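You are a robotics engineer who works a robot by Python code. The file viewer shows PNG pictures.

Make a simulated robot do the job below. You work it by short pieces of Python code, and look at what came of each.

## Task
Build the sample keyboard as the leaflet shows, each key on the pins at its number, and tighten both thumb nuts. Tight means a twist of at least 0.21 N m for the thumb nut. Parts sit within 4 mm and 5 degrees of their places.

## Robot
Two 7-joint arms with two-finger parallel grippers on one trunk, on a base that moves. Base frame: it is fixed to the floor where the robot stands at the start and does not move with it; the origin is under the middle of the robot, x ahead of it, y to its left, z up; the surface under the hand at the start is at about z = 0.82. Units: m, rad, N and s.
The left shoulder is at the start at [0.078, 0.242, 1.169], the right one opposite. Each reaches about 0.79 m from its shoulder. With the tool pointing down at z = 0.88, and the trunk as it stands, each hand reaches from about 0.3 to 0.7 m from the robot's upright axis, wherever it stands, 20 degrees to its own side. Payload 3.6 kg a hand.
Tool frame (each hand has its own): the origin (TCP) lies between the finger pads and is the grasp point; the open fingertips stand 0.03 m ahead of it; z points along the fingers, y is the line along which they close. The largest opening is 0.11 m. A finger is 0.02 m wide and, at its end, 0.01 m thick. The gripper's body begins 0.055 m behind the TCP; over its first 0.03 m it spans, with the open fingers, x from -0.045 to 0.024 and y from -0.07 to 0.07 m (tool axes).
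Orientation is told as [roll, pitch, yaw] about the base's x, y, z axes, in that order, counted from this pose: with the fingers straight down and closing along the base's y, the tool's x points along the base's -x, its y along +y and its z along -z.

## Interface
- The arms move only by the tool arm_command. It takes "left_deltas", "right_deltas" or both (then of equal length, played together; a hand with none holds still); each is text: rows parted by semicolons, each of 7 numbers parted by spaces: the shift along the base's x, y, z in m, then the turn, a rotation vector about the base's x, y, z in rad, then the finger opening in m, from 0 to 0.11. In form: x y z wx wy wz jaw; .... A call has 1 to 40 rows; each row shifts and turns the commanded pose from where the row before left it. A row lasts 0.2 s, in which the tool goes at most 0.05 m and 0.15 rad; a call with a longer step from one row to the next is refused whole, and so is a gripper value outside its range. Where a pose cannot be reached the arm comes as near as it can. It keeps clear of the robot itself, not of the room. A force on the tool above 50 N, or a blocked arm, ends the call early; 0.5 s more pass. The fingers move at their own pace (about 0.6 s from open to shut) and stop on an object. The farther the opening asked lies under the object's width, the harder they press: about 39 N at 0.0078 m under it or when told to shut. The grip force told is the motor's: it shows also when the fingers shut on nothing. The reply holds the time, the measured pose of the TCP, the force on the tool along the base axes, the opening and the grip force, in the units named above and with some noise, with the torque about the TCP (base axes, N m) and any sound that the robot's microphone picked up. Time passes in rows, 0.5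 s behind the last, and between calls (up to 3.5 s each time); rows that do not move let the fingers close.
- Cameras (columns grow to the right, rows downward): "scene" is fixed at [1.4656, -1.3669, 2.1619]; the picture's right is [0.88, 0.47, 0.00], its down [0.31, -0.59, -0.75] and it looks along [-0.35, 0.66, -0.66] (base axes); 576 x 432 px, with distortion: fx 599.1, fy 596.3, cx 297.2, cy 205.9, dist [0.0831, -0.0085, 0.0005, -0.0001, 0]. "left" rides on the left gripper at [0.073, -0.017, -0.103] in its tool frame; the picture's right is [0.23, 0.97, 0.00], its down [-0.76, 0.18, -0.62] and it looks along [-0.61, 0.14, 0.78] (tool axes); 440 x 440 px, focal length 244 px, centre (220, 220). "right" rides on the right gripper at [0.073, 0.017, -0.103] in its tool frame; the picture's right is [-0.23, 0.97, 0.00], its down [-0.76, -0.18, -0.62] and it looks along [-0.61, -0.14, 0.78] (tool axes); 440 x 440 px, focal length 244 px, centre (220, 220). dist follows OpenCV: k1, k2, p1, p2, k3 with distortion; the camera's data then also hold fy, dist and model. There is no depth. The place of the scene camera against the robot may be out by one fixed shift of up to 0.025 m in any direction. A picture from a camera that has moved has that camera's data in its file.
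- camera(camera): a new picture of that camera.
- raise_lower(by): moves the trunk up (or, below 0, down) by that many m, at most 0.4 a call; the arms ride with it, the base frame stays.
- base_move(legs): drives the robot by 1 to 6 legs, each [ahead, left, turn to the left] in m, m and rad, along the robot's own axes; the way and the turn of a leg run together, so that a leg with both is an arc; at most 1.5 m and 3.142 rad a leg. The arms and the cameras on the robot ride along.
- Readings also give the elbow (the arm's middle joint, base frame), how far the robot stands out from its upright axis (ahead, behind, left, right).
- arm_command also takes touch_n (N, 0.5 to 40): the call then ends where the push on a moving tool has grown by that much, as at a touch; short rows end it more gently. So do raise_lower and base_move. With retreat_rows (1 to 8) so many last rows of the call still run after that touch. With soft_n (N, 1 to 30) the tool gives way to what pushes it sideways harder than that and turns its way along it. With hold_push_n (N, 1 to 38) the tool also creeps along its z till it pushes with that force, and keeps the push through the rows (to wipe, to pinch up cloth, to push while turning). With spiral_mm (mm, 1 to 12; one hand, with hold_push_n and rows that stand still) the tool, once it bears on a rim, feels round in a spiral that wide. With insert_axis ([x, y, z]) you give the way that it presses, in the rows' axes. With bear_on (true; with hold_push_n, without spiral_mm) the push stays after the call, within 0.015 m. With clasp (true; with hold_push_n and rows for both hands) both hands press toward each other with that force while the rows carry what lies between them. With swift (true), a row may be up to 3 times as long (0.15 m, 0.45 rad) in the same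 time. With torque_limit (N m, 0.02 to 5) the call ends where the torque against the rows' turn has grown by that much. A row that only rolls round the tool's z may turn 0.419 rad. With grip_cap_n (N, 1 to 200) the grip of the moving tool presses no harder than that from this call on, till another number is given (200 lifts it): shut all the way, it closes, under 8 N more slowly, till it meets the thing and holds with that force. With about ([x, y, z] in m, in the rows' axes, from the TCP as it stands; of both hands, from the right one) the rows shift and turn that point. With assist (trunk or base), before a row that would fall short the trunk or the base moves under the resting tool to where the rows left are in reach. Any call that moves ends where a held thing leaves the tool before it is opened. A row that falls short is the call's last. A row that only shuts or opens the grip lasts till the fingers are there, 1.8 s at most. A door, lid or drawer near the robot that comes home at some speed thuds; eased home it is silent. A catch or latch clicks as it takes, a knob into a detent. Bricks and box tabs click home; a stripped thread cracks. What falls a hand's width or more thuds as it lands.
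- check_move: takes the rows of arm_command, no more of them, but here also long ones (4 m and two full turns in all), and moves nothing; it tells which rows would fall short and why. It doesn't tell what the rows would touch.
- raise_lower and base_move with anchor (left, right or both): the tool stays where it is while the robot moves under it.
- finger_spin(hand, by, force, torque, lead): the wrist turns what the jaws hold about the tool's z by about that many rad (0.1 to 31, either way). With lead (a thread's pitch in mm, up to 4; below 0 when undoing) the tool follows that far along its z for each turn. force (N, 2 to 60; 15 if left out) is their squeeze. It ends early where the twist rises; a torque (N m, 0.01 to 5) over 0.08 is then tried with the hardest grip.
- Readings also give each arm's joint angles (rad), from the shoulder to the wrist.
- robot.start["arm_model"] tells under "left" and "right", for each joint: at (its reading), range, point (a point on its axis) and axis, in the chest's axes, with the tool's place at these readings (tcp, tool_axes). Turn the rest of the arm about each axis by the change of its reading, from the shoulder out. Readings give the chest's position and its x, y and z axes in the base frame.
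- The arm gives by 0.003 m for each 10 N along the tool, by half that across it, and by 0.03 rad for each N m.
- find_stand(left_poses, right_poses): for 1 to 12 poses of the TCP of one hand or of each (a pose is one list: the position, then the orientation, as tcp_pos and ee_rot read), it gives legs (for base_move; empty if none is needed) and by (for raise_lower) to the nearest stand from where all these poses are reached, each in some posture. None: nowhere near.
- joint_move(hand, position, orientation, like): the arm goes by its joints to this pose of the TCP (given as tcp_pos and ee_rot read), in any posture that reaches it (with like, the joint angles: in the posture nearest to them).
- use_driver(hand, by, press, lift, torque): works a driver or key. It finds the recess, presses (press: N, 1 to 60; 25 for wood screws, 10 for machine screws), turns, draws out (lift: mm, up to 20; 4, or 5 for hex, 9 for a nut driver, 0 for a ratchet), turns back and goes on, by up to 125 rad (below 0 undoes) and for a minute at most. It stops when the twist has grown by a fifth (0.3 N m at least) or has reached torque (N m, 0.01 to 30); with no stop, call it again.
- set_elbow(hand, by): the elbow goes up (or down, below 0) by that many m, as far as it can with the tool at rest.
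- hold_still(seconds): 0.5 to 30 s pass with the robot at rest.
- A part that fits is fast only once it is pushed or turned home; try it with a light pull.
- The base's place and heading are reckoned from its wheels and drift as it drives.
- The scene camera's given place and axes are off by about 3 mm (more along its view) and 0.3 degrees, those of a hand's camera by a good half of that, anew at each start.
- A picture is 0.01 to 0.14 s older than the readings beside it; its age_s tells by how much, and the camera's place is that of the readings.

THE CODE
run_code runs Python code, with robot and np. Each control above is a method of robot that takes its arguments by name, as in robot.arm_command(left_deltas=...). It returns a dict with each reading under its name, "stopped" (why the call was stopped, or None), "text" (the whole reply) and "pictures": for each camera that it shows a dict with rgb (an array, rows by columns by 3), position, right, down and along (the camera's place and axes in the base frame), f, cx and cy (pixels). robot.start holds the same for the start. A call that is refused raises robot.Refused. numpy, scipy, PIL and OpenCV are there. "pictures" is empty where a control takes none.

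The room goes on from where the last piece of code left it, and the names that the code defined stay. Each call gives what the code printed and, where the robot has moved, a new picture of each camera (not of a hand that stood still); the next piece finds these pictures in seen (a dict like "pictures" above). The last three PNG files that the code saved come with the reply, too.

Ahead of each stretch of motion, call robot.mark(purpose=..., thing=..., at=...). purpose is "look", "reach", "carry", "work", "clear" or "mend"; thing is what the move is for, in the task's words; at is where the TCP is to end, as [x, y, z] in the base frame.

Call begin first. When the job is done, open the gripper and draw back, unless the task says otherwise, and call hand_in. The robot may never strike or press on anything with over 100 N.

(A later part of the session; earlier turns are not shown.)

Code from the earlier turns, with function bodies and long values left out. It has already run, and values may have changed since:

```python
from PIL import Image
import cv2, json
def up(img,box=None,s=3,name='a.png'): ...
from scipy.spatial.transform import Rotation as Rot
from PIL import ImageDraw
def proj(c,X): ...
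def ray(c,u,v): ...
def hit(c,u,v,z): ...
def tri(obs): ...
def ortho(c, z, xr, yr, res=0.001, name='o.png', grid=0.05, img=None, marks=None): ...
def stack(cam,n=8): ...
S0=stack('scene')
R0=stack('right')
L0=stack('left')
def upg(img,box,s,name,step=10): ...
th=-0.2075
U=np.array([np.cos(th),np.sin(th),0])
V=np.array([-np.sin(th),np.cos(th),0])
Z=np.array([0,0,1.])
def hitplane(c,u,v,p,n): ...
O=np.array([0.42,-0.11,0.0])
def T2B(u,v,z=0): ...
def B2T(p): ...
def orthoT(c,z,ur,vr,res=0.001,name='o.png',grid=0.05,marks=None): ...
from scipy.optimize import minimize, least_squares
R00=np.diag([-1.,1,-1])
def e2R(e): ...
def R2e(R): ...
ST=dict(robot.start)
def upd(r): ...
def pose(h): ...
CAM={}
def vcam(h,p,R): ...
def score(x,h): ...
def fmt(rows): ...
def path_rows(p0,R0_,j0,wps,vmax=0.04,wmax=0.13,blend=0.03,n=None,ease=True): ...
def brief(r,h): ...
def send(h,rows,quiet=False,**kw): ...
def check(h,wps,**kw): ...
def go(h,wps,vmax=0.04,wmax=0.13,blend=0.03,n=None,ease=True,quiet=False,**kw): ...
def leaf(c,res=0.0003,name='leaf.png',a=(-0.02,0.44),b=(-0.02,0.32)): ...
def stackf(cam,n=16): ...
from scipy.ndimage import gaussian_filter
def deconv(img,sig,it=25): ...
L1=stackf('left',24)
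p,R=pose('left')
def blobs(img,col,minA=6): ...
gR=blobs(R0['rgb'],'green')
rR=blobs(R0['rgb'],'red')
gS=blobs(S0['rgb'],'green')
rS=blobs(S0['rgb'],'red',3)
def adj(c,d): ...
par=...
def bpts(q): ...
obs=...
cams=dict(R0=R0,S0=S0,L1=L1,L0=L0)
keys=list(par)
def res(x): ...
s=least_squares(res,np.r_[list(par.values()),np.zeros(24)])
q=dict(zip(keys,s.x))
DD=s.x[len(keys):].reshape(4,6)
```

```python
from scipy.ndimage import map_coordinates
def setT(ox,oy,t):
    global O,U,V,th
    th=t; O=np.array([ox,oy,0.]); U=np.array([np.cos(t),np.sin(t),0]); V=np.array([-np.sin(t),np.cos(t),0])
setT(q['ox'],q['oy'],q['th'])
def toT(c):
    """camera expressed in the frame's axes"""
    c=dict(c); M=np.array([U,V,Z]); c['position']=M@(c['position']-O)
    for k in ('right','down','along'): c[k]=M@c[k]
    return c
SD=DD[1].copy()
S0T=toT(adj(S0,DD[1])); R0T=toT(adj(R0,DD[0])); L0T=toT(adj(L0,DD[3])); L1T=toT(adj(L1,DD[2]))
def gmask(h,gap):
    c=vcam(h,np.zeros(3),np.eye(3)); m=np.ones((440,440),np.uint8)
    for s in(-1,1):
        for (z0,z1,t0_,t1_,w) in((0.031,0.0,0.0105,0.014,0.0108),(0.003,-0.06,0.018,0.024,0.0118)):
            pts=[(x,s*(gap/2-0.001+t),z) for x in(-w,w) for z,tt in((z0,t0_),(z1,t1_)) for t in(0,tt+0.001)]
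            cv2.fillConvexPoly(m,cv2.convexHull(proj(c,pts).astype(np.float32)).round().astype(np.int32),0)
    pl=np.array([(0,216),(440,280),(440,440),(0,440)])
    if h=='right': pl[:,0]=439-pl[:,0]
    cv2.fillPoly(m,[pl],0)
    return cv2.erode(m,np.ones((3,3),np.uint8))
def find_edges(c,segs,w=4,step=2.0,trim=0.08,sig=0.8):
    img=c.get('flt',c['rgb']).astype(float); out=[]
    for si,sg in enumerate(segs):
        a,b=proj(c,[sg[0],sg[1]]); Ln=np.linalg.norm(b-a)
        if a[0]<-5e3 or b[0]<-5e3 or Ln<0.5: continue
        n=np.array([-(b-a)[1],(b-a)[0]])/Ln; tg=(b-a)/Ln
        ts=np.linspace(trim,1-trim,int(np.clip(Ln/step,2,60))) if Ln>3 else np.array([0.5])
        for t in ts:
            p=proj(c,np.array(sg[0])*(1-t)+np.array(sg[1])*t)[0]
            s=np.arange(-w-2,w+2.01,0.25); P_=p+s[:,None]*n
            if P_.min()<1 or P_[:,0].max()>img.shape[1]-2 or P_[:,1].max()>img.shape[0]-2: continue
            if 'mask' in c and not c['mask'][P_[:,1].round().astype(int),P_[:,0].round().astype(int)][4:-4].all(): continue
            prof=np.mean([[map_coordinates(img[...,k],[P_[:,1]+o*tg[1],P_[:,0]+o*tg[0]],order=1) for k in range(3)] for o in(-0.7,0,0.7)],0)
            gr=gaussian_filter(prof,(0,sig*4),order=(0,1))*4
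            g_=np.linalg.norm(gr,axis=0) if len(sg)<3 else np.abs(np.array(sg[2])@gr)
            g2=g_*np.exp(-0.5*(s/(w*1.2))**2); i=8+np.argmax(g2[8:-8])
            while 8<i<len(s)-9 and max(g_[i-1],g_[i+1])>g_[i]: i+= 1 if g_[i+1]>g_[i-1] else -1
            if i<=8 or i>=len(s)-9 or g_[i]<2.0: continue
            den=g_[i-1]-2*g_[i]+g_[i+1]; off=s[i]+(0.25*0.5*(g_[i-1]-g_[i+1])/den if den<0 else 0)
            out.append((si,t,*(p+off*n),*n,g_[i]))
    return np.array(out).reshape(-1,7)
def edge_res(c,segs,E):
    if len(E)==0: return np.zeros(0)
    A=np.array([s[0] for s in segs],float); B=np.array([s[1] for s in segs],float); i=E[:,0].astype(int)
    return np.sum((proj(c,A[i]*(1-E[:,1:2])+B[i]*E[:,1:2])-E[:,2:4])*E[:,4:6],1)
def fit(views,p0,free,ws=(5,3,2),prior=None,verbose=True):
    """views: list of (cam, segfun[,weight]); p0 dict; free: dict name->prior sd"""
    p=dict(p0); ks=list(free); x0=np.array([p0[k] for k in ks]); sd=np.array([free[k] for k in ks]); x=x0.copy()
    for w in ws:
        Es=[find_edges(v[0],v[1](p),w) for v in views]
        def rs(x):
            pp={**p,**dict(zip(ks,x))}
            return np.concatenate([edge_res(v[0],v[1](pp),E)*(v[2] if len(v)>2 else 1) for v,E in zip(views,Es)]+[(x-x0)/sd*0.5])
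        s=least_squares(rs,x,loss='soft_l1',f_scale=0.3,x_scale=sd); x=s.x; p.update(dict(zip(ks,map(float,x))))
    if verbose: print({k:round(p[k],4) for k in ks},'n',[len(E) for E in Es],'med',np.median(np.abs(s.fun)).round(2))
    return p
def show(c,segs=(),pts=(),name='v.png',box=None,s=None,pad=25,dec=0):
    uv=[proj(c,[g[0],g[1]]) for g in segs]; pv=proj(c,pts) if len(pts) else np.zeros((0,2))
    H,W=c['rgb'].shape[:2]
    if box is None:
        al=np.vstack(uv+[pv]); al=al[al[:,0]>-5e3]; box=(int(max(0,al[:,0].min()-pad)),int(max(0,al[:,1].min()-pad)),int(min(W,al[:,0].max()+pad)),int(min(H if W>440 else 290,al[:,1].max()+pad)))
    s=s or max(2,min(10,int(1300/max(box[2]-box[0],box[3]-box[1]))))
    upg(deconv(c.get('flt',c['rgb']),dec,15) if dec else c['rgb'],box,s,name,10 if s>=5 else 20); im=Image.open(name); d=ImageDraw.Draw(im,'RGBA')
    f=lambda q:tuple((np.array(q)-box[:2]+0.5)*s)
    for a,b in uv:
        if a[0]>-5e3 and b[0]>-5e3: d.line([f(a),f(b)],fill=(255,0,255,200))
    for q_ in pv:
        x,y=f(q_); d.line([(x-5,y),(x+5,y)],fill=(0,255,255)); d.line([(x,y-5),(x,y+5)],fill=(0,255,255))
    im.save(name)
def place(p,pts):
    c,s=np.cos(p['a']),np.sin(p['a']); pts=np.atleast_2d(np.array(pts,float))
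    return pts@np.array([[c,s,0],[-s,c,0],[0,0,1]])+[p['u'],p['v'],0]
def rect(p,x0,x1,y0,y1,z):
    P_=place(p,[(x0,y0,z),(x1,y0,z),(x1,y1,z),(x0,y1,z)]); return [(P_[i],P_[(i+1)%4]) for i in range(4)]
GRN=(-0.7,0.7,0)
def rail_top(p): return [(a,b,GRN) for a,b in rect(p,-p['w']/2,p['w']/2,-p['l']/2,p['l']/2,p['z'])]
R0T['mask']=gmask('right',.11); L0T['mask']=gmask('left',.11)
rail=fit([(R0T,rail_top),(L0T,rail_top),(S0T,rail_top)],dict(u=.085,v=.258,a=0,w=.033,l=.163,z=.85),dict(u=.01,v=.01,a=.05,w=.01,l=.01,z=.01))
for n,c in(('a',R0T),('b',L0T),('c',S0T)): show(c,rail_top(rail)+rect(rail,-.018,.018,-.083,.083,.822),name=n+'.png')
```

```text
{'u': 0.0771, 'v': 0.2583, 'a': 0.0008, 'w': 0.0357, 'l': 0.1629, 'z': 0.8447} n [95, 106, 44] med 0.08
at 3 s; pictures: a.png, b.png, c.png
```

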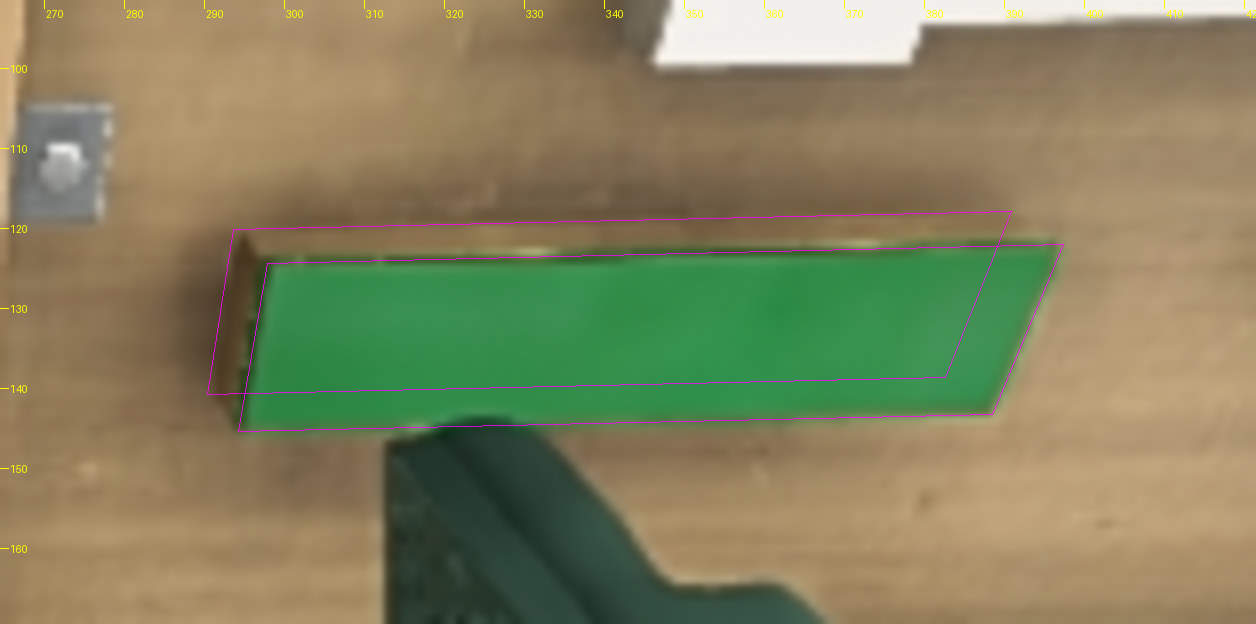

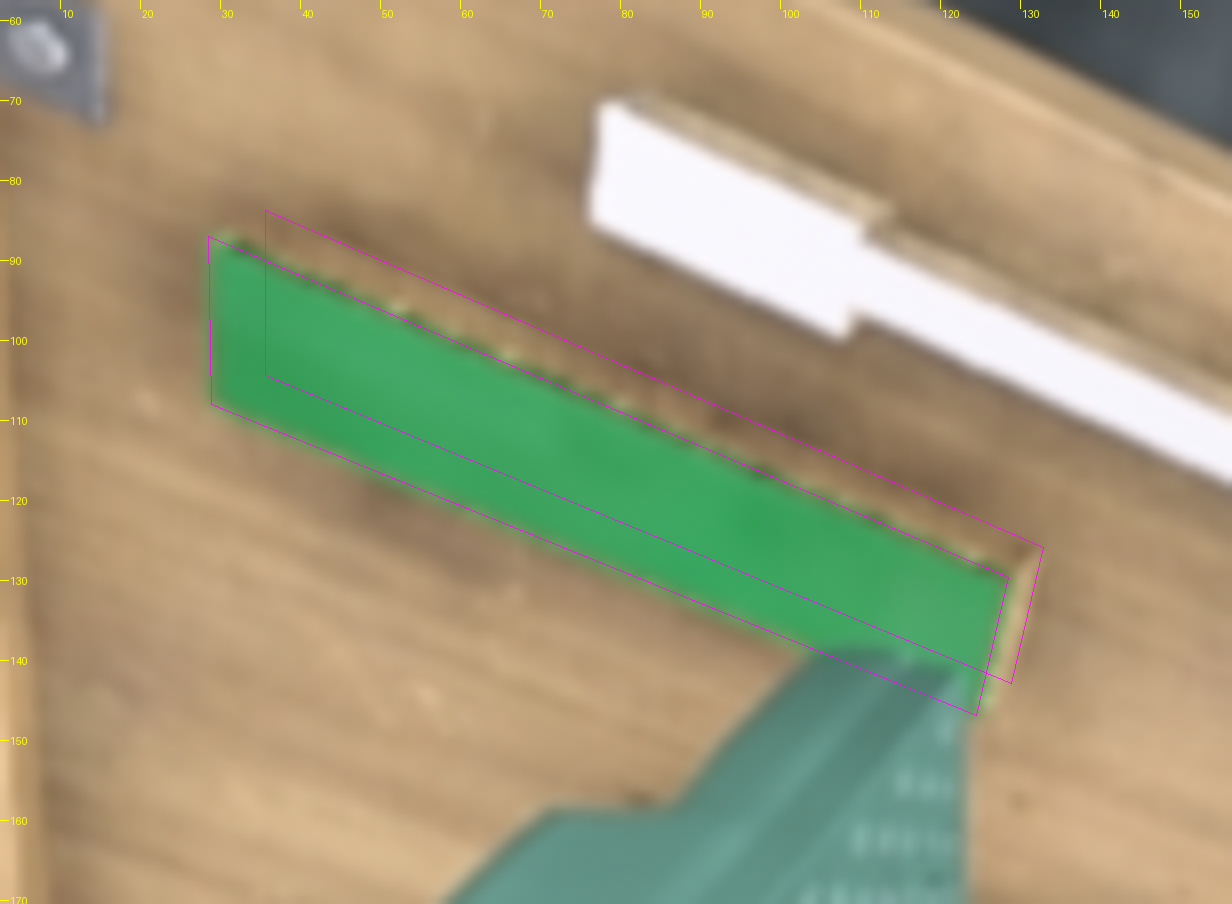

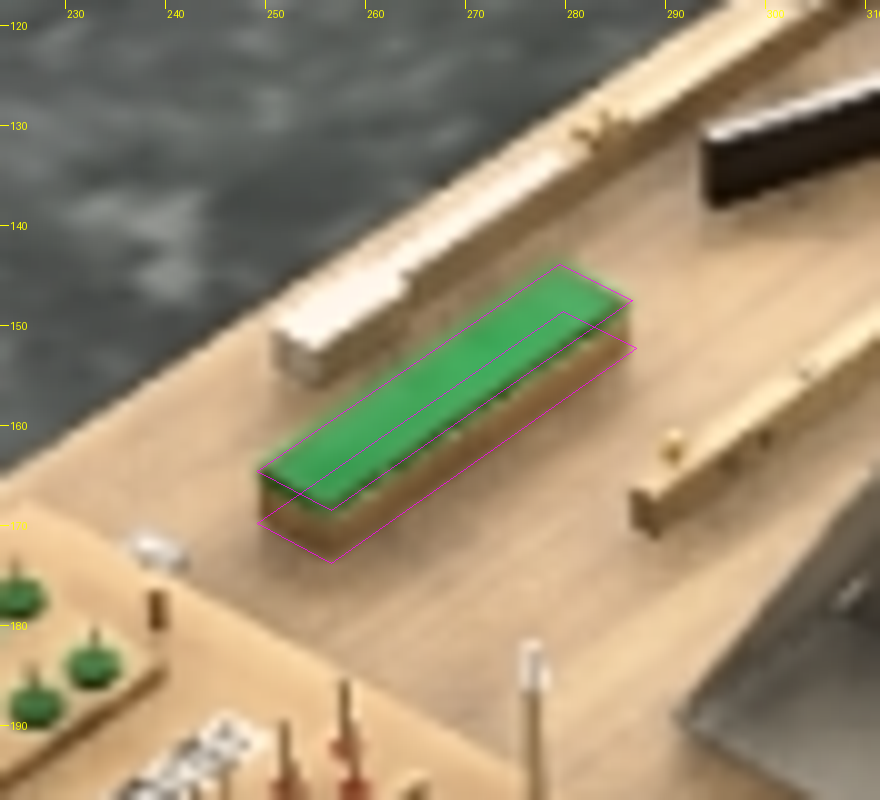

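```python
def Rt(yaw,tilt=0,roll=0): return Rot.from_euler('xyz',[roll,-tilt,th+yaw]).as_matrix()@R00
def TP(u,v,z): return T2B(u,v,z)
VIEWS=[]; STAND=0
def snap(h,n=10):
    c=stackf(h,n); c['mask']=gmask(h,ST[h+'_finger_gap']); c['hand']=h; c['stand']=STAND; c['read']=pose(h); c['gap']=ST[h+'_finger_gap']; c['id']=len(VIEWS); VIEWS.append(c)
    p,R=c['read']; print('view',c['id'],'cam in tool',(R.T@(c['position']-p)).round(4),(R.T@c['along']).round(4),(R.T@c['right']).round(4))
    return c
hv=TP(.077,.27,.93)
r=check('left',[(hv,Rt(-np.pi/2),0.048),(TP(.077,.27,.857),None,None)])
if 'every row' in r['text']:
    robot.mark(purpose='reach',thing='back rail',at=TP(.077,.27,.857).tolist())
    go('left',[(hv,Rt(-np.pi/2),0.048)])
    c=snap('left'); cT=toT(c); cT=adj(cT,np.zeros(6))
    show(cT,rail_top(rail),name='a.png',box=(60,0,400,280))
    rail2=fit([(cT,rail_top)],rail,dict(u=.01,v=.01,a=.05,w=.01,l=.01))
    rail2=fit([(cT,rail_top)],rail,dict(u=.01,v=.01,a=.05,z=.01))
```

```text
14 rows: every row is in reach
left t 5.9 pos [0.5561, 0.1416, 0.9302] rot [0.002, -0.004, -1.784] F [0.4, 0.6, 0.0] T [0.02, 0.0, -0.02] gap 0.0478 grip 0.0 stopped: None
    left joints allow a turn about the tool's z of: [2.967, -3.665]
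view 0 cam in tool [ 0.0725 -0.0168 -0.1045] [-0.6077  0.1399  0.7817] [2.245e-01 9.745e-01 1.000e-04]
{'u': 0.0757, 'v': 0.2619, 'a': -0.0048, 'w': 0.0355, 'l': 0.1627} n [165] med 0.04
{'u': 0.0757, 'v': 0.2618, 'a': -0.0048, 'z': 0.8443} n [165] med 0.08
at 6 s; pictures: scene, left, a.png
```

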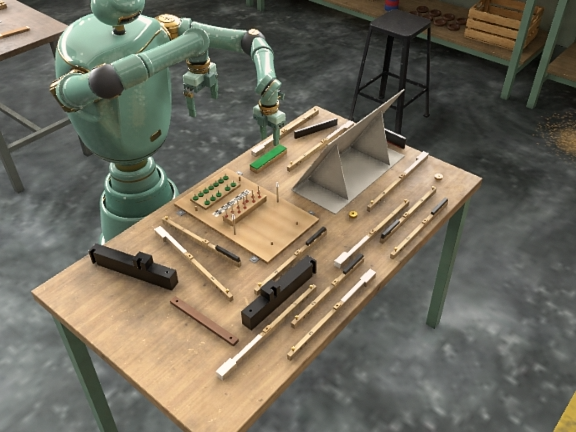

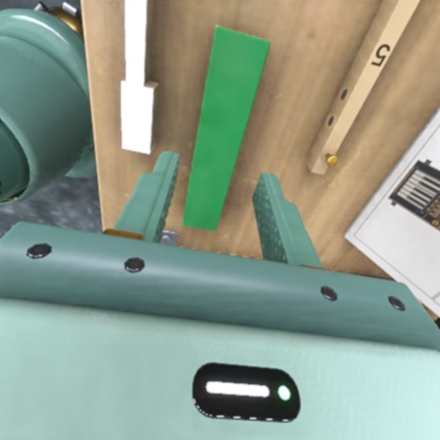

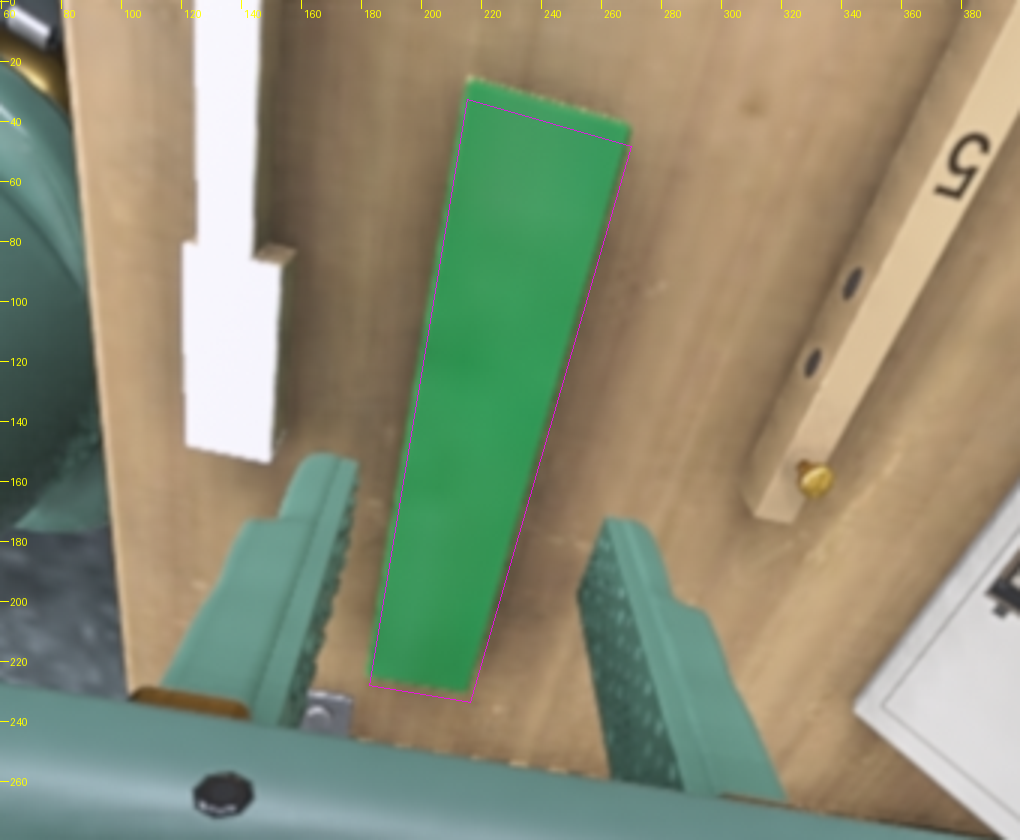

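```python
CAM['left']={'position':np.array([0.0723,-0.0165,-0.1043]),'along':np.array([-0.6079,0.1400,0.7816]),'right':np.array([0.2245,0.9745,0])}
CAM['left']['down']=np.cross(CAM['left']['along'],CAM['left']['right'])
def fing(gap,w=0.01,zt=0.03):
    sg=[]
    for s in(-1,1):
        y=s*gap/2
        sg+=[((w,y,zt),(w,y,-0.04)),((-w,y,zt),(-w,y,-0.04)),((w,y,zt),(-w,y,zt)),((w,y,zt),(w,y+s*0.01,zt))]
    return sg
def toolcam(c,h): return {**c,**vcam(h,np.zeros(3),np.eye(3))}
show(toolcam(VIEWS[0],'left'),fing(0.048),name='a.png',box=(120,135,320,265),s=7,dec=0.8)
show(toolcam(L0,'left'),fing(0.11),name='b.png',box=(50,120,380,275),s=4.5,dec=0.8)
show(toolcam(R0,'right'),fing(0.11),name='c.png',box=(60,120,390,275),s=4.5)
```

```text
at 6 s; pictures: a.png, b.png, c.png
```

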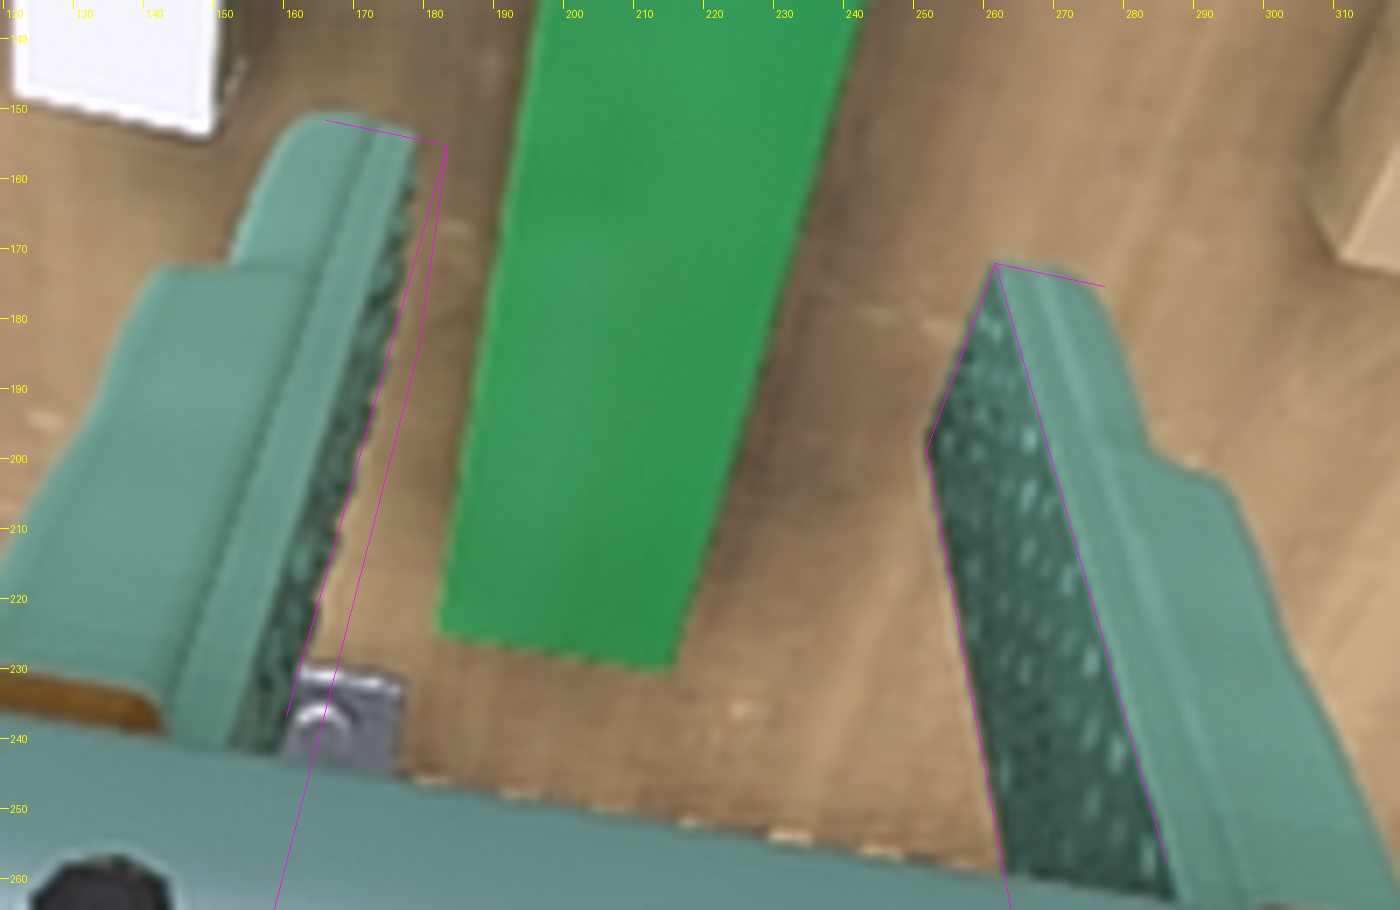

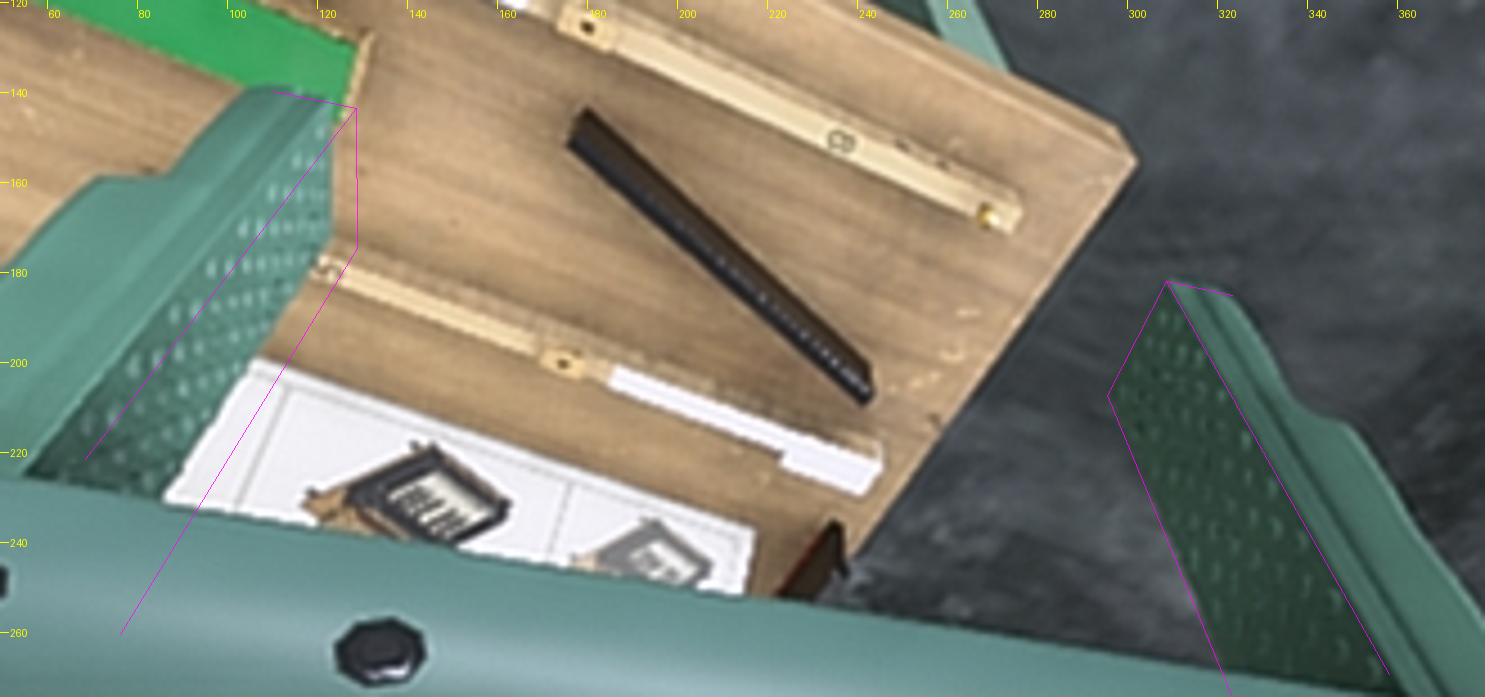

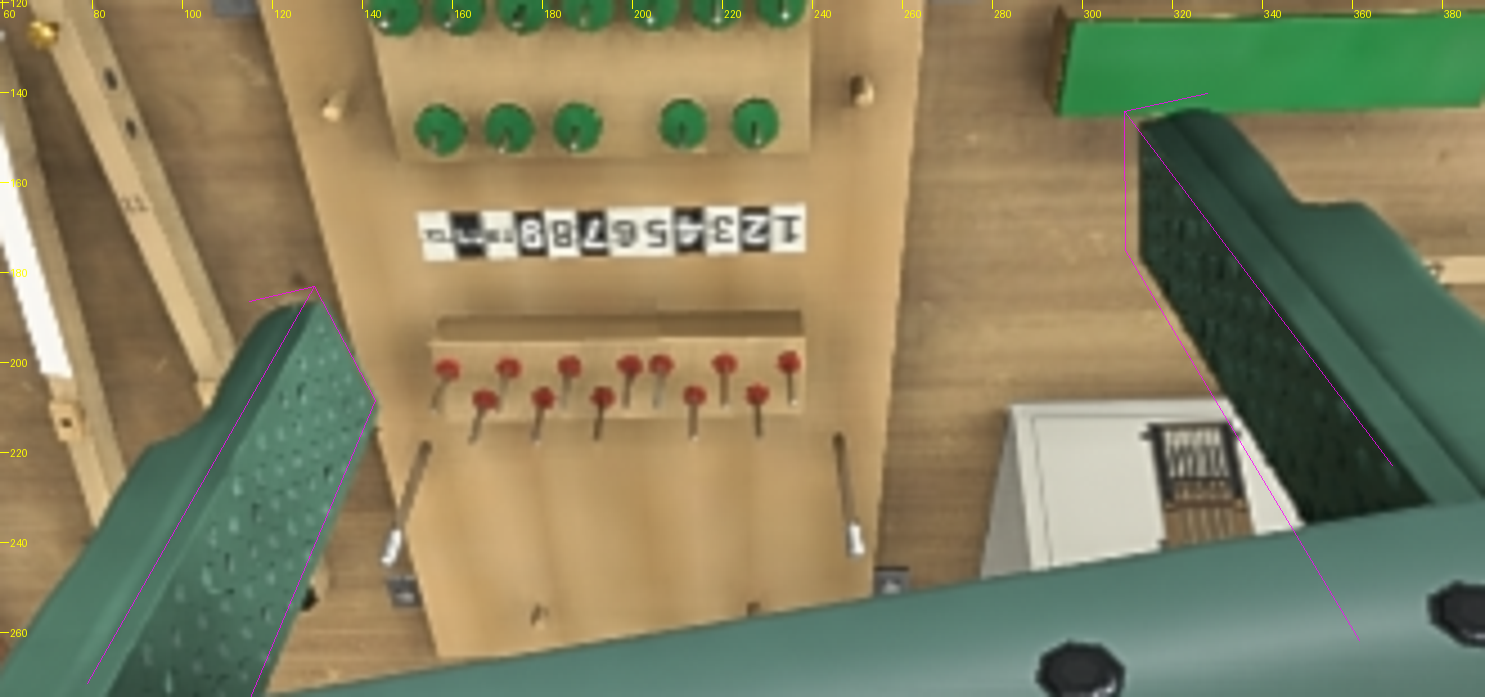

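```python
def ortho3(a,r):
    a=np.array(a,float); a/=np.linalg.norm(a); r=np.array(r,float); r-=a*(r@a); r/=np.linalg.norm(r); return {'along':a,'right':r,'down':np.cross(a,r)}
CAM['left']={'position':np.array([0.0725,-0.0166,-0.1042]),**ortho3([-0.6079,0.1402,0.7816],[0.2247,0.9744,0])}
CAM['right']={'position':np.array([0.0725,0.0168,-0.1042]),**ortho3([-0.6079,-0.1402,0.7816],[-0.2247,0.9744,0])}
for c,h in((R0,'right'),(L0,'left'),(L1,'left')): c['hand']=h; c['stand']=0; c['gap']=0.11; c['mask']=gmask(h,.11)
def toolpose(c):
    k=CAM[c['hand']]; R=np.array([c['right'],c['down'],c['along']]).T@np.array([k['right'],k['down'],k['along']])
    u_,_,vt=np.linalg.svd(R); R=u_@vt
    return c['position']-R@k['position'],R
def hd(p,h): return np.array([p[h[0]+k] for k in('tx','ty','tz','rx','ry','rz')])
def truecam(c,p):
    if 'hand' not in c: return adj(c,hd(p,'s'))
    if 'tp' not in c: c['tp']=toolpose(c)
    R=c['tp'][1]; d=hd(p,c['hand']); return adj(c,np.r_[R@d[:3],R@d[3:]])
def camT(c,p,st=None):
    st=c.get('stand',0) if st is None else st
    t=p['th%d'%st]; M=np.array([[np.cos(t),np.sin(t),0],[-np.sin(t),np.cos(t),0],[0,0,1]]); c=truecam(c,p)
    c['position']=M@(c['position']-[p['ox%d'%st],p['oy%d'%st],0])
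    for k in ('right','down','along'): c[k]=M@c[k]
    return c
def camH(c,p):
    c2={**c,**vcam(c['hand'],np.zeros(3),np.eye(3))}; return adj(c2,hd(p,c['hand']))
def nomask(c): return {k:v for k,v in c.items() if k!='mask'}
def gfit(E_terms,P_terms,p0,free,ws=(4,2,2),verbose=True,mean=None,extra=None):
    """E_terms: (camfun,segfun,weight); P_terms: (camfun,ptsfun,uv,weight)"""
    p=dict(p0); ks=list(free); x=np.array([p0[k] for k in ks],float); x0=np.array([(mean or {}).get(k,p0[k]) for k in ks]); sd=np.array([free[k] for k in ks])
    for w in (ws if E_terms else (0,)):
        Es=[find_edges(t[0](p),t[1](p),w) for t in E_terms]
        def parts(x):
            pp={**p,**dict(zip(ks,x))}
            return [edge_res(t[0](pp),t[1](pp),E) for t,E in zip(E_terms,Es)]+[(proj(t[0](pp),t[1](pp))-np.array(t[2])).ravel() for t in P_terms],pp
        wt=[t[2] for t in E_terms]+[t[3] for t in P_terms]
        def rs(x):
            r,pp=parts(x)
            rob=lambda e:np.sign(e)*np.sqrt(2*0.35**2*(np.sqrt(1+(e/0.35)**2)-1))
            return np.concatenate([rob(a)*b/0.3 for a,b in zip(r,wt)]+[(x-x0)/sd]+([np.array(extra(pp))] if extra else []))
        s=least_squares(rs,x,x_scale=sd,max_nfev=30); x=s.x; p.update(dict(zip(ks,map(float,x))))
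    if verbose:
        cv_=np.sqrt(np.diag(np.linalg.inv(s.jac.T@s.jac)))
        print(', '.join('%s %.2f±%.2f'%(k,p[k]*1000,e*1000) for k,e in zip(ks,cv_))); print('  n/med:',[(len(a),round(float(np.median(np.abs(a))),2) if len(a) else 0) for a in parts(x)[0]])
    return p
G={**{h+k:0. for h in 'lrs' for k in('tx','ty','tz','rx','ry','rz')},'ox0':q['ox'],'oy0':q['oy'],'th0':q['th'],'g0':0.002,'fw':0.01,'fz':0.03}
G.update(dict(zip(['s'+k for k in('tx','ty','tz','rx','ry','rz')],SD))); G.update({k:float(v) for k,v in q.items() if k not in('ox','oy','th')}); G.update({'rl_'+k:v for k,v in rail.items()})
G['lty']=0.001
def sub(p,pre): return {k[len(pre):]:v for k,v in p.items() if k.startswith(pre)}
def fing2(c,p):
    sg=[]; w=p['fw']; zt=p['fz']; big=c['gap']>0.06
    for s in(-1,1):
        y=s*(c['gap']+p['g0'])/2
        far=(s>0)==(c['hand']=='left')
        if big or far: sg+=[((-w,y,zt),(-w,y,0.0)),((w,y,zt),(-w,y,zt)),((w,y,zt),(w,y,-0.02))]
    return sg
HE={**{h+k:0.0015 for h in 'lr' for k in('tx','ty','tz')},**{h+k:0.003 for h in 'lr' for k in('rx','ry','rz')},**{'s'+k:0.015 for k in('tx','ty','tz')},**{'s'+k:0.004 for k in('rx','ry','rz')}}
HEm={k:0 for k in HE}; HEm.update(fw=0.01,fz=0.03)
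Ef=[(lambda p,c=c:nomask(camH(c,p)),lambda p,c=c:fing2(c,p),0.4) for c in(R0,L0,VIEWS[0])]
Er=[(lambda p,c=c:camT(c,p),lambda p:rail_top(sub(p,'rl_')),0.3) for c in(R0,L0,S0,VIEWS[0])]
Pb=[(lambda p,n=n:camT(cams[n],p),lambda p,ob=ob:[bpts(p)[k] for k in ob],list(ob.values()),0.7) for n,ob in obs.items()]
BF={k:0.02 for k in 'zb W L su sv sz du dv dz ru rv rz k1u k2u kv kz gwu gz gp'.split()}
G['rl_v']+=0.002
G1=gfit(Ef+Er,Pb,G,{**HE,**BF,'ox0':.02,'oy0':.02,'th0':.02,'g0':.003,'fw':.0005,'fz':.0007,**{'rl_'+k:0.02 for k in rail}},ws=(5,3,2),mean=HEm)
show(camH(VIEWS[0],G1),fing2(VIEWS[0],G1),name='a.png',box=(120,135,320,265),s=5)
show(camT(VIEWS[0],G1),rail_top(sub(G1,'rl_')),name='b.png')
```

```text
ltx -1.63±0.35, lty 1.34±0.18, ltz 0.84±0.63, rtx 2.08±0.29, rty -0.34±0.21, rtz -0.23±0.64, lrx -3.39±0.81, lry 1.32±1.49, lrz -1.58±1.49, rrx -2.17±1.12, rry -2.67±1.25, rrz 1.45±1.29, stx 0.65±5.12, sty 1.84±5.60, stz -9.79±5.92, srx -0.94±2.62, sry 1.11±2.82, srz -2.32±2.06, zb 831.10±1.25, W 124.66±0.50, L 418.00±1.11, su 260.00±0.70, sv 102.11±0.43, sz 913.72±1.23, du 84.09±0.82, dv 101.84±0.58, dz 848.13±1.60, ru 377.80±0.99, rv 60.01±0.54, rz 840.66±1.36, k1u 44.57±0.61, k2u 373.46±0.98, kv 137.03±0.43, kz 824.15±1.21, gwu 48.13±0.51, gz 845.30±1.35, gp 23.41±0.14, ox0 424.20±0.52, oy0 -108.10±0.53, th0 -208.43±1.40, g0 2.14±0.30, fw 9.82±0.07, fz 30.08±0.58, rl_u 77.77±0.56, rl_v 260.16±0.43, rl_a -2.12±2.39, rl_w 35.74±0.18, rl_l 163.80±0.53, rl_z 842.51±0.97
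  n/med: [(113, 0.15), (107, 0.2), (56, 0.2), (94, 0.1), (109, 0.07), (44, 0.16), (165, 0.05), (42, 0.15), (46, 0.12), (12, 0.24), (2, 0.25)]
at 6 s; pictures: a.png, b.png
```

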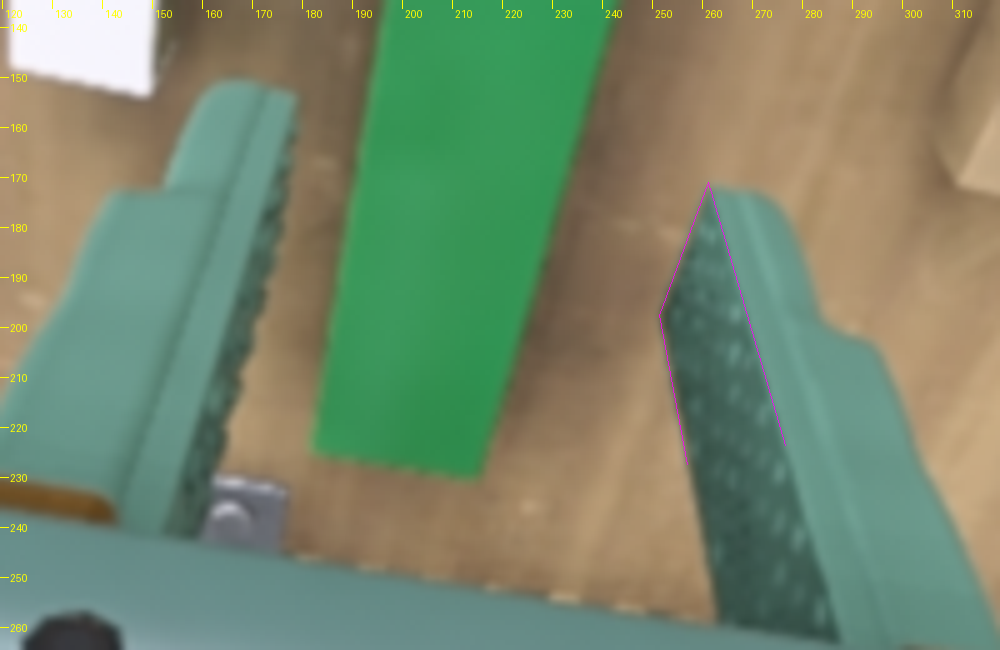

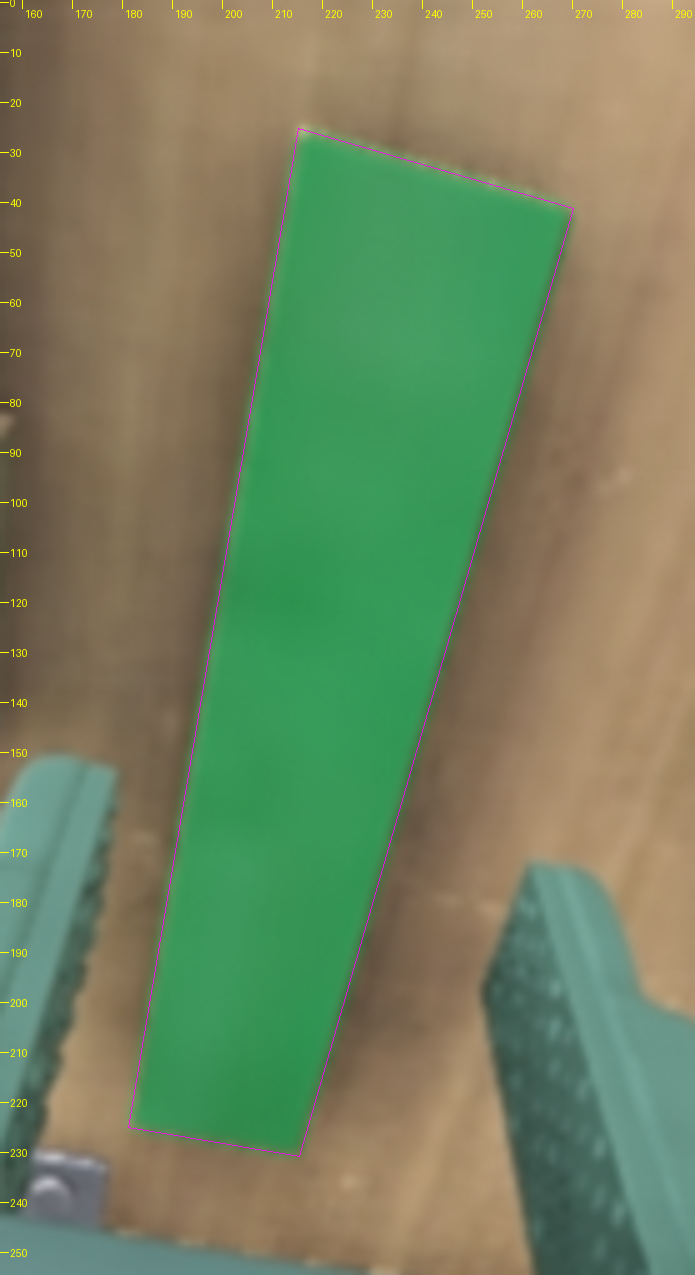

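```python
G=G1; setT(G['ox0'],G['oy0'],G['th0'])
cT=camT(VIEWS[0],G); print([hit(cT,u,v,0.842).round(4) for u,v in((153.5,87),(150,153.5))])
def rpose(h): return np.array(ST[h+'_tcp_pos'],float), e2R(ST[h+'_ee_rot'])
def pose(h):
    c=robot.camera(camera=h)['pictures'][h]; c['hand']=h; return toolpose(c)
def MT(): return np.array([U,V,Z])
def poseT(h):
    p,R=pose(h); return B2T(p), MT()@R
def where(h):
    p,R=poseT(h); print(h,'T pos',(p*1000).round(1),'rpy',(R2e(R)*1000).round(1))
def snap(h,n=10):
    c=stackf(h,n); c['mask']=gmask(h,ST[h+'_finger_gap']); c['hand']=h; c['stand']=STAND; c['read']=rpose(h); c['gap']=ST[h+'_finger_gap']; c['id']=len(VIEWS); VIEWS.append(c)
    c['tp']=toolpose(c); print('view',c['id']); return c
where('left')
go('left',[(TP(.0778,.272,.854),Rt(-np.pi/2-0.002),0.048)],vmax=0.03)
where('left')
send('left',[[0,0,0,0,0,0,0.0]])
where('left')
c=snap('left')
rl=sub(G,'rl_'); show(camT(c,G),rail_top(rl),name='a.png',box=(100,0,350,280))
```

```text
[array([0.025 , 0.2994, 0.842 ]), array([0.0249, 0.2492, 0.842 ])]
left T pos [ 77.1 271.6 930.5] rpy [    1.8    -3.8 -1575.8]
left t 7.2 pos [0.5583, 0.1428, 0.8741] rot [0.04, -0.003, -1.781] F [-0.9, 4.3, 40.6] T [-0.06, -0.98, 0.08] gap 0.0477 grip 0.1 stopped: None
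    left joints allow a turn about the tool's z of: [2.618, -3.491]
left T pos [ 79.6 273.3 872.5] rpy [ 3.930e+01  2.000e-01 -1.572e+03]
left t 8.0 pos [0.5582, 0.1401, 0.8734] rot [0.032, -0.001, -1.781] F [-1.1, -1.1, 10.4] T [-0.07, -0.25, 0.07] gap 0.0283 grip 0.1 stopped: stopped in row 1 (left hand): the force on the tool passed its limit at 63 N (the readings are from after the stop); the commanded pose is now the measured one
    left joints allow a turn about the tool's z of: [2.793, -3.665] | stops so far: 1, the hardest at 63 N | stopped in row 1 (left hand): the force on the tool passed its limit at 63 N (the readings are from after the stop); the commanded pose is now the measured one
left T pos [ 79.4 271.3 873.7] rpy [ 3.4800e+01 -5.0000e-01 -1.5704e+03]
view 1
at 8 s; hardest force stop 63 N; pictures: scene, left, a.png
```

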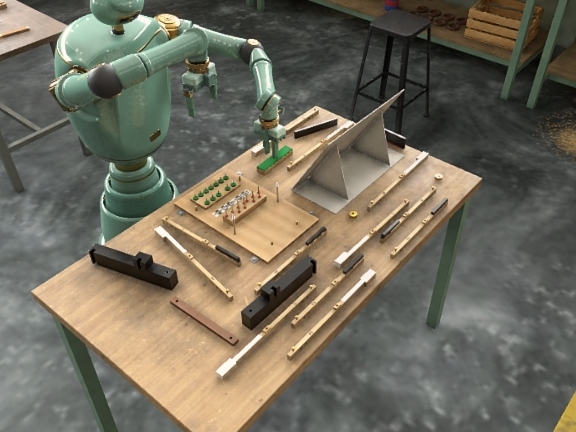

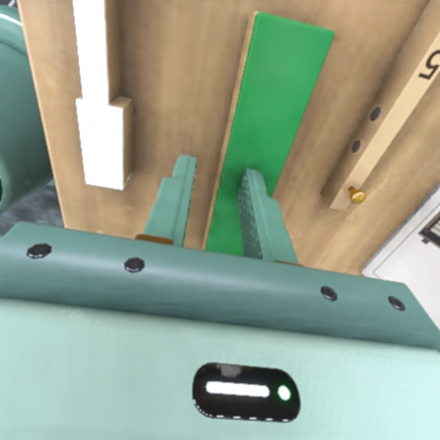

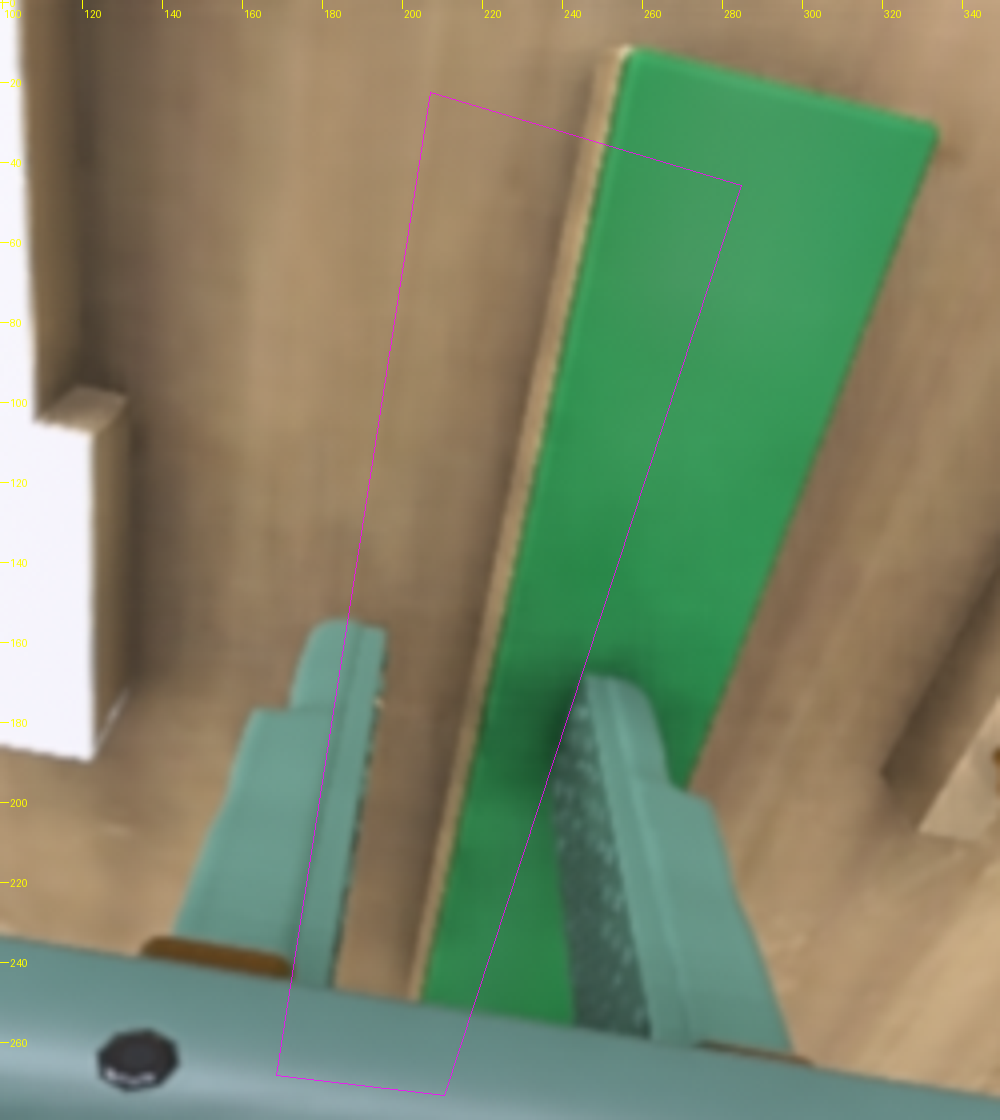

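```python
print(ST['text'])
AM=robot.start['arm_model']
def fk(h,qs,chest=None,allpts=False):
    m=AM[h]; R=np.eye(3); t=np.zeros(3); pts=[]; axs=[]
    for i in range(7):
        a=np.array(m['axis'][i]); p=np.array(m['point'][i]); pts.append(R@p+t); axs.append(R@a)
        Ri=Rot.from_rotvec(a/np.linalg.norm(a)*(qs[i]-m['at'][i])).as_matrix(); t=t+R@(p-Ri@p); R=R@Ri
    P_=R@np.array(m['tcp'])+t; Rr=R@np.array(m['tool_axes']).T
    cp,cR=chest or (np.array(ST['chest position']),np.array(ST['chest axes']).T)
    if allpts: return cp+cR@P_,cR@Rr,np.array(pts)@cR.T+cp,np.array(axs)@cR.T
    return cp+cR@P_,cR@Rr
def jac(h,qs,chest=None):
    P_,R,pts,axs=fk(h,qs,chest,True); return np.vstack([np.cross(axs,P_-pts).T,axs.T])
for h in('left','right'):
    P_,R=fk(h,ST[h+'_joint angles']); print(P_.round(4),R2e(R).round(3),np.linalg.svd(jac(h,ST[h+'_joint angles']))[1].round(3))
print(np.round(path_rows(TP(.0771,.2716,.9305),Rt(-1.5758),.048,[(TP(.0778,.272,.854),Rt(-np.pi/2-0.002),0.048)],vmax=0.03),4))
c=VIEWS[1]; cT=camT(c,G); rl2=fit([(cT,rail_top)],{**rl,'u':rl['u']+.021,'v':rl['v']+.003},dict(u=.02,v=.02,a=.1,z=.01),ws=(8,4,2))
```

```text
time_s: 8.0
left_tcp_pos: [0.5582, 0.1401, 0.8734]
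left_ee_rot: [0.032, -0.001, -1.781]
left_wrist_force: [-1.1, -1.1, 10.4]
left_mean force: [-0.76, 4.32, 39.63]
left_torque: [-0.07, -0.25, 0.07]
left_finger_gap: 0.0283
left_finger_force: 0.1
left_joint angles: [1.518, 0.468, -1.567, 1.401, 1.895, -1.705, -0.314]
left_elbow: [0.3635, 0.3548, 1.1013]
right_tcp_pos: [0.4372, -0.0611, 1.1543]
right_ee_rot: [0.0, 0.0, 0.0]
right_wrist_force: [0.0, -1.3, 0.9]
right_mean force: [0.26, -0.12, -0.83]
right_torque: [0.0, -0.04, -0.05]
right_finger_gap: 0.1101
right_finger_force: 0.1
right_joint angles: [2.283, 0.38, -1.689, 1.7, -1.691, 1.953, -2.484]
right_elbow: [0.3363, -0.3311, 1.3209]
left joints allow a turn about the tool's z of: [2.793, -3.665]
trunk travel left (down, up): [-0.283, 0.48]
robot x, y, heading: [0.0015, 0.0006, -0.004]
stands out: [0.617, 0.27, 0.421, 0.393]
chest position: [0.0563, -0.0003, 1.1711]
chest axes: [[0.9869, -0.0001, -0.1615], [0.0002, 1.0, 0.0004], [0.1615, -0.0004, 0.9869]]
stops so far: 1, the hardest at 63 N
stopped in row 1 (left hand): the force on the tool passed its limit at 63 N (the readings are from after the stop); the commanded pose is now the measured one
[0.5573 0.1402 0.8759] [ 0.034 -0.002 -1.78 ] [1.838 1.504 1.446 0.332 0.254 0.135]
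[ 0.4354 -0.0613  1.1551] [0.    0.001 0.002] [1.811 1.653 1.129 0.372 0.265 0.15 ]
[[ 0.0001  0.     -0.0128  0.      0.      0.0005  0.048 ]
 [ 0.0003  0.0001 -0.0255  0.      0.      0.001   0.048 ]
 [ 0.0003  0.0001 -0.0255  0.      0.      0.001   0.048 ]
 [ 0.0001  0.     -0.0128  0.      0.      0.0005  0.048 ]]
{'u': 0.1006, 'v': 0.2632, 'a': 0.0385, 'z': 0.8434} n [77] med 0.05
at 8 s; pictures: none, as the robot has not moved
```

```python
print([hit(cT,u,v,0.842).round(4) for u,v in((122,107.5),(122,189))])
LOG=[]
def upd(r):
    for k,v in r.items():
        if k!='pictures': ST[k]=v
    LOG.append({k:v for k,v in r.items() if k!='pictures'}); return r
gp=place(rl2,[(0,0.012,0)])[0]
robot.mark(purpose='mend',thing='back rail',at=TP(gp[0],gp[1],.854).tolist())
p,_=poseT('left')
go('left',[(TP(p[0],p[1],.886),Rt(-np.pi/2),0.03),(TP(gp[0],gp[1],.886),Rt(-np.pi/2+rl2['a']),0.07)],vmax=0.012,blend=0.002)
where('left'); c=snap('left'); cT=camT(c,G)
rl3=fit([(cT,rail_top)],rl2,dict(u=.02,v=.02,a=.1,z=.01),ws=(8,4,2))
```

```text
[array([0.0243, 0.2992, 0.842 ]), array([0.0234, 0.2495, 0.842 ])]
left t 9.8 pos [0.5826, 0.1406, 0.8838] rot [-0.002, -0.001, -1.749] F [0.7, 0.3, 0.4] T [-0.01, 0.0, 0.01] gap 0.0704 grip 0.1 stopped: None
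    left joints allow a turn about the tool's z of: [2.793, -3.84] | stops so far: 1, the hardest at 63 N
left T pos [104.3 278.1 884. ] rpy [   -1.7    -2.4 -1535.2]
view 2
{'u': 0.1, 'v': 0.2632, 'a': 0.0533, 'z': 0.8431} n [106] med 0.05
at 10 s; pictures: scene, left
```

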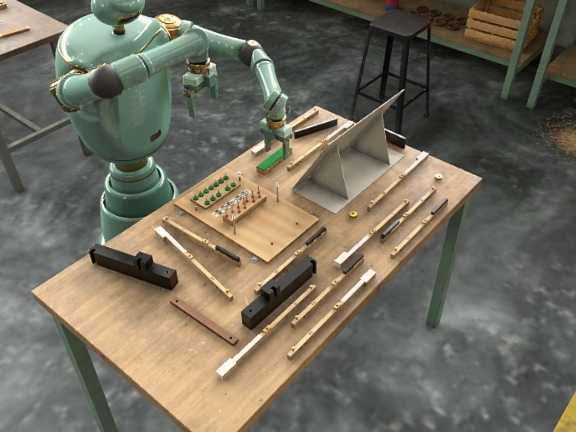

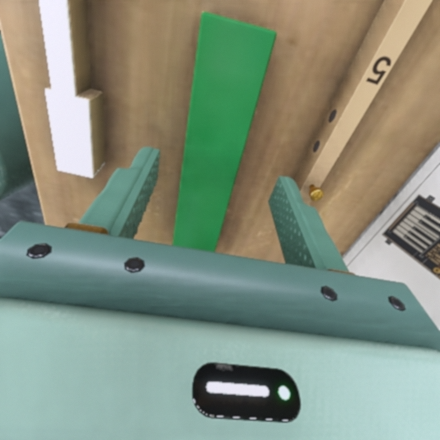

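```python
gp=place(rl3,[(0,0.012,0)])[0]
robot.mark(purpose='reach',thing='back rail',at=TP(gp[0],gp[1],.854).tolist())
r=go('left',[(TP(gp[0],gp[1],.854),Rt(-np.pi/2+rl3['a']),0.056)],vmax=0.01,touch_n=6)
where('left')
if not r['stopped'] and abs(r['left_wrist_force'][2])<4:
    send('left',[[0,0,0,0,0,0,0.0]])
    where('left'); c=snap('left'); cT=camT(c,G)
    rl4=fit([(cT,rail_top)],rl3,dict(u=.02,v=.02,a=.1,z=.01),ws=(8,4,2))
```

```text
left t 12.0 pos [0.5761, 0.1385, 0.8557] rot [-0.002, 0.003, -1.731] F [0.5, -0.3, -0.3] T [0.02, 0.01, -0.02] gap 0.0562 grip 0.2 stopped: None
    left joints allow a turn about the tool's z of: [2.618, -3.491] | stops so far: 1, the hardest at 63 N
left T pos [ 97.  273.6 855. ] rpy [    1.7     4.5 -1520.3]
left t 12.9 pos [0.5762, 0.1389, 0.8557] rot [-0.001, 0.004, -1.722] F [-0.5, 0.7, 1.6] T [-0.18, 0.01, -0.01] gap 0.0353 grip 39.2 stopped: None
    left joints allow a turn about the tool's z of: [2.618, -3.491] | stops so far: 1, the hardest at 63 N
left T pos [ 97.7 274.  854.5] rpy [-7.0000e-01  3.3000e+00 -1.5137e+03]
view 3
{'u': 0.0982, 'v': 0.2631, 'a': 0.054, 'z': 0.8432} n [43] med 0.04
at 13 s; pictures: scene, left
```

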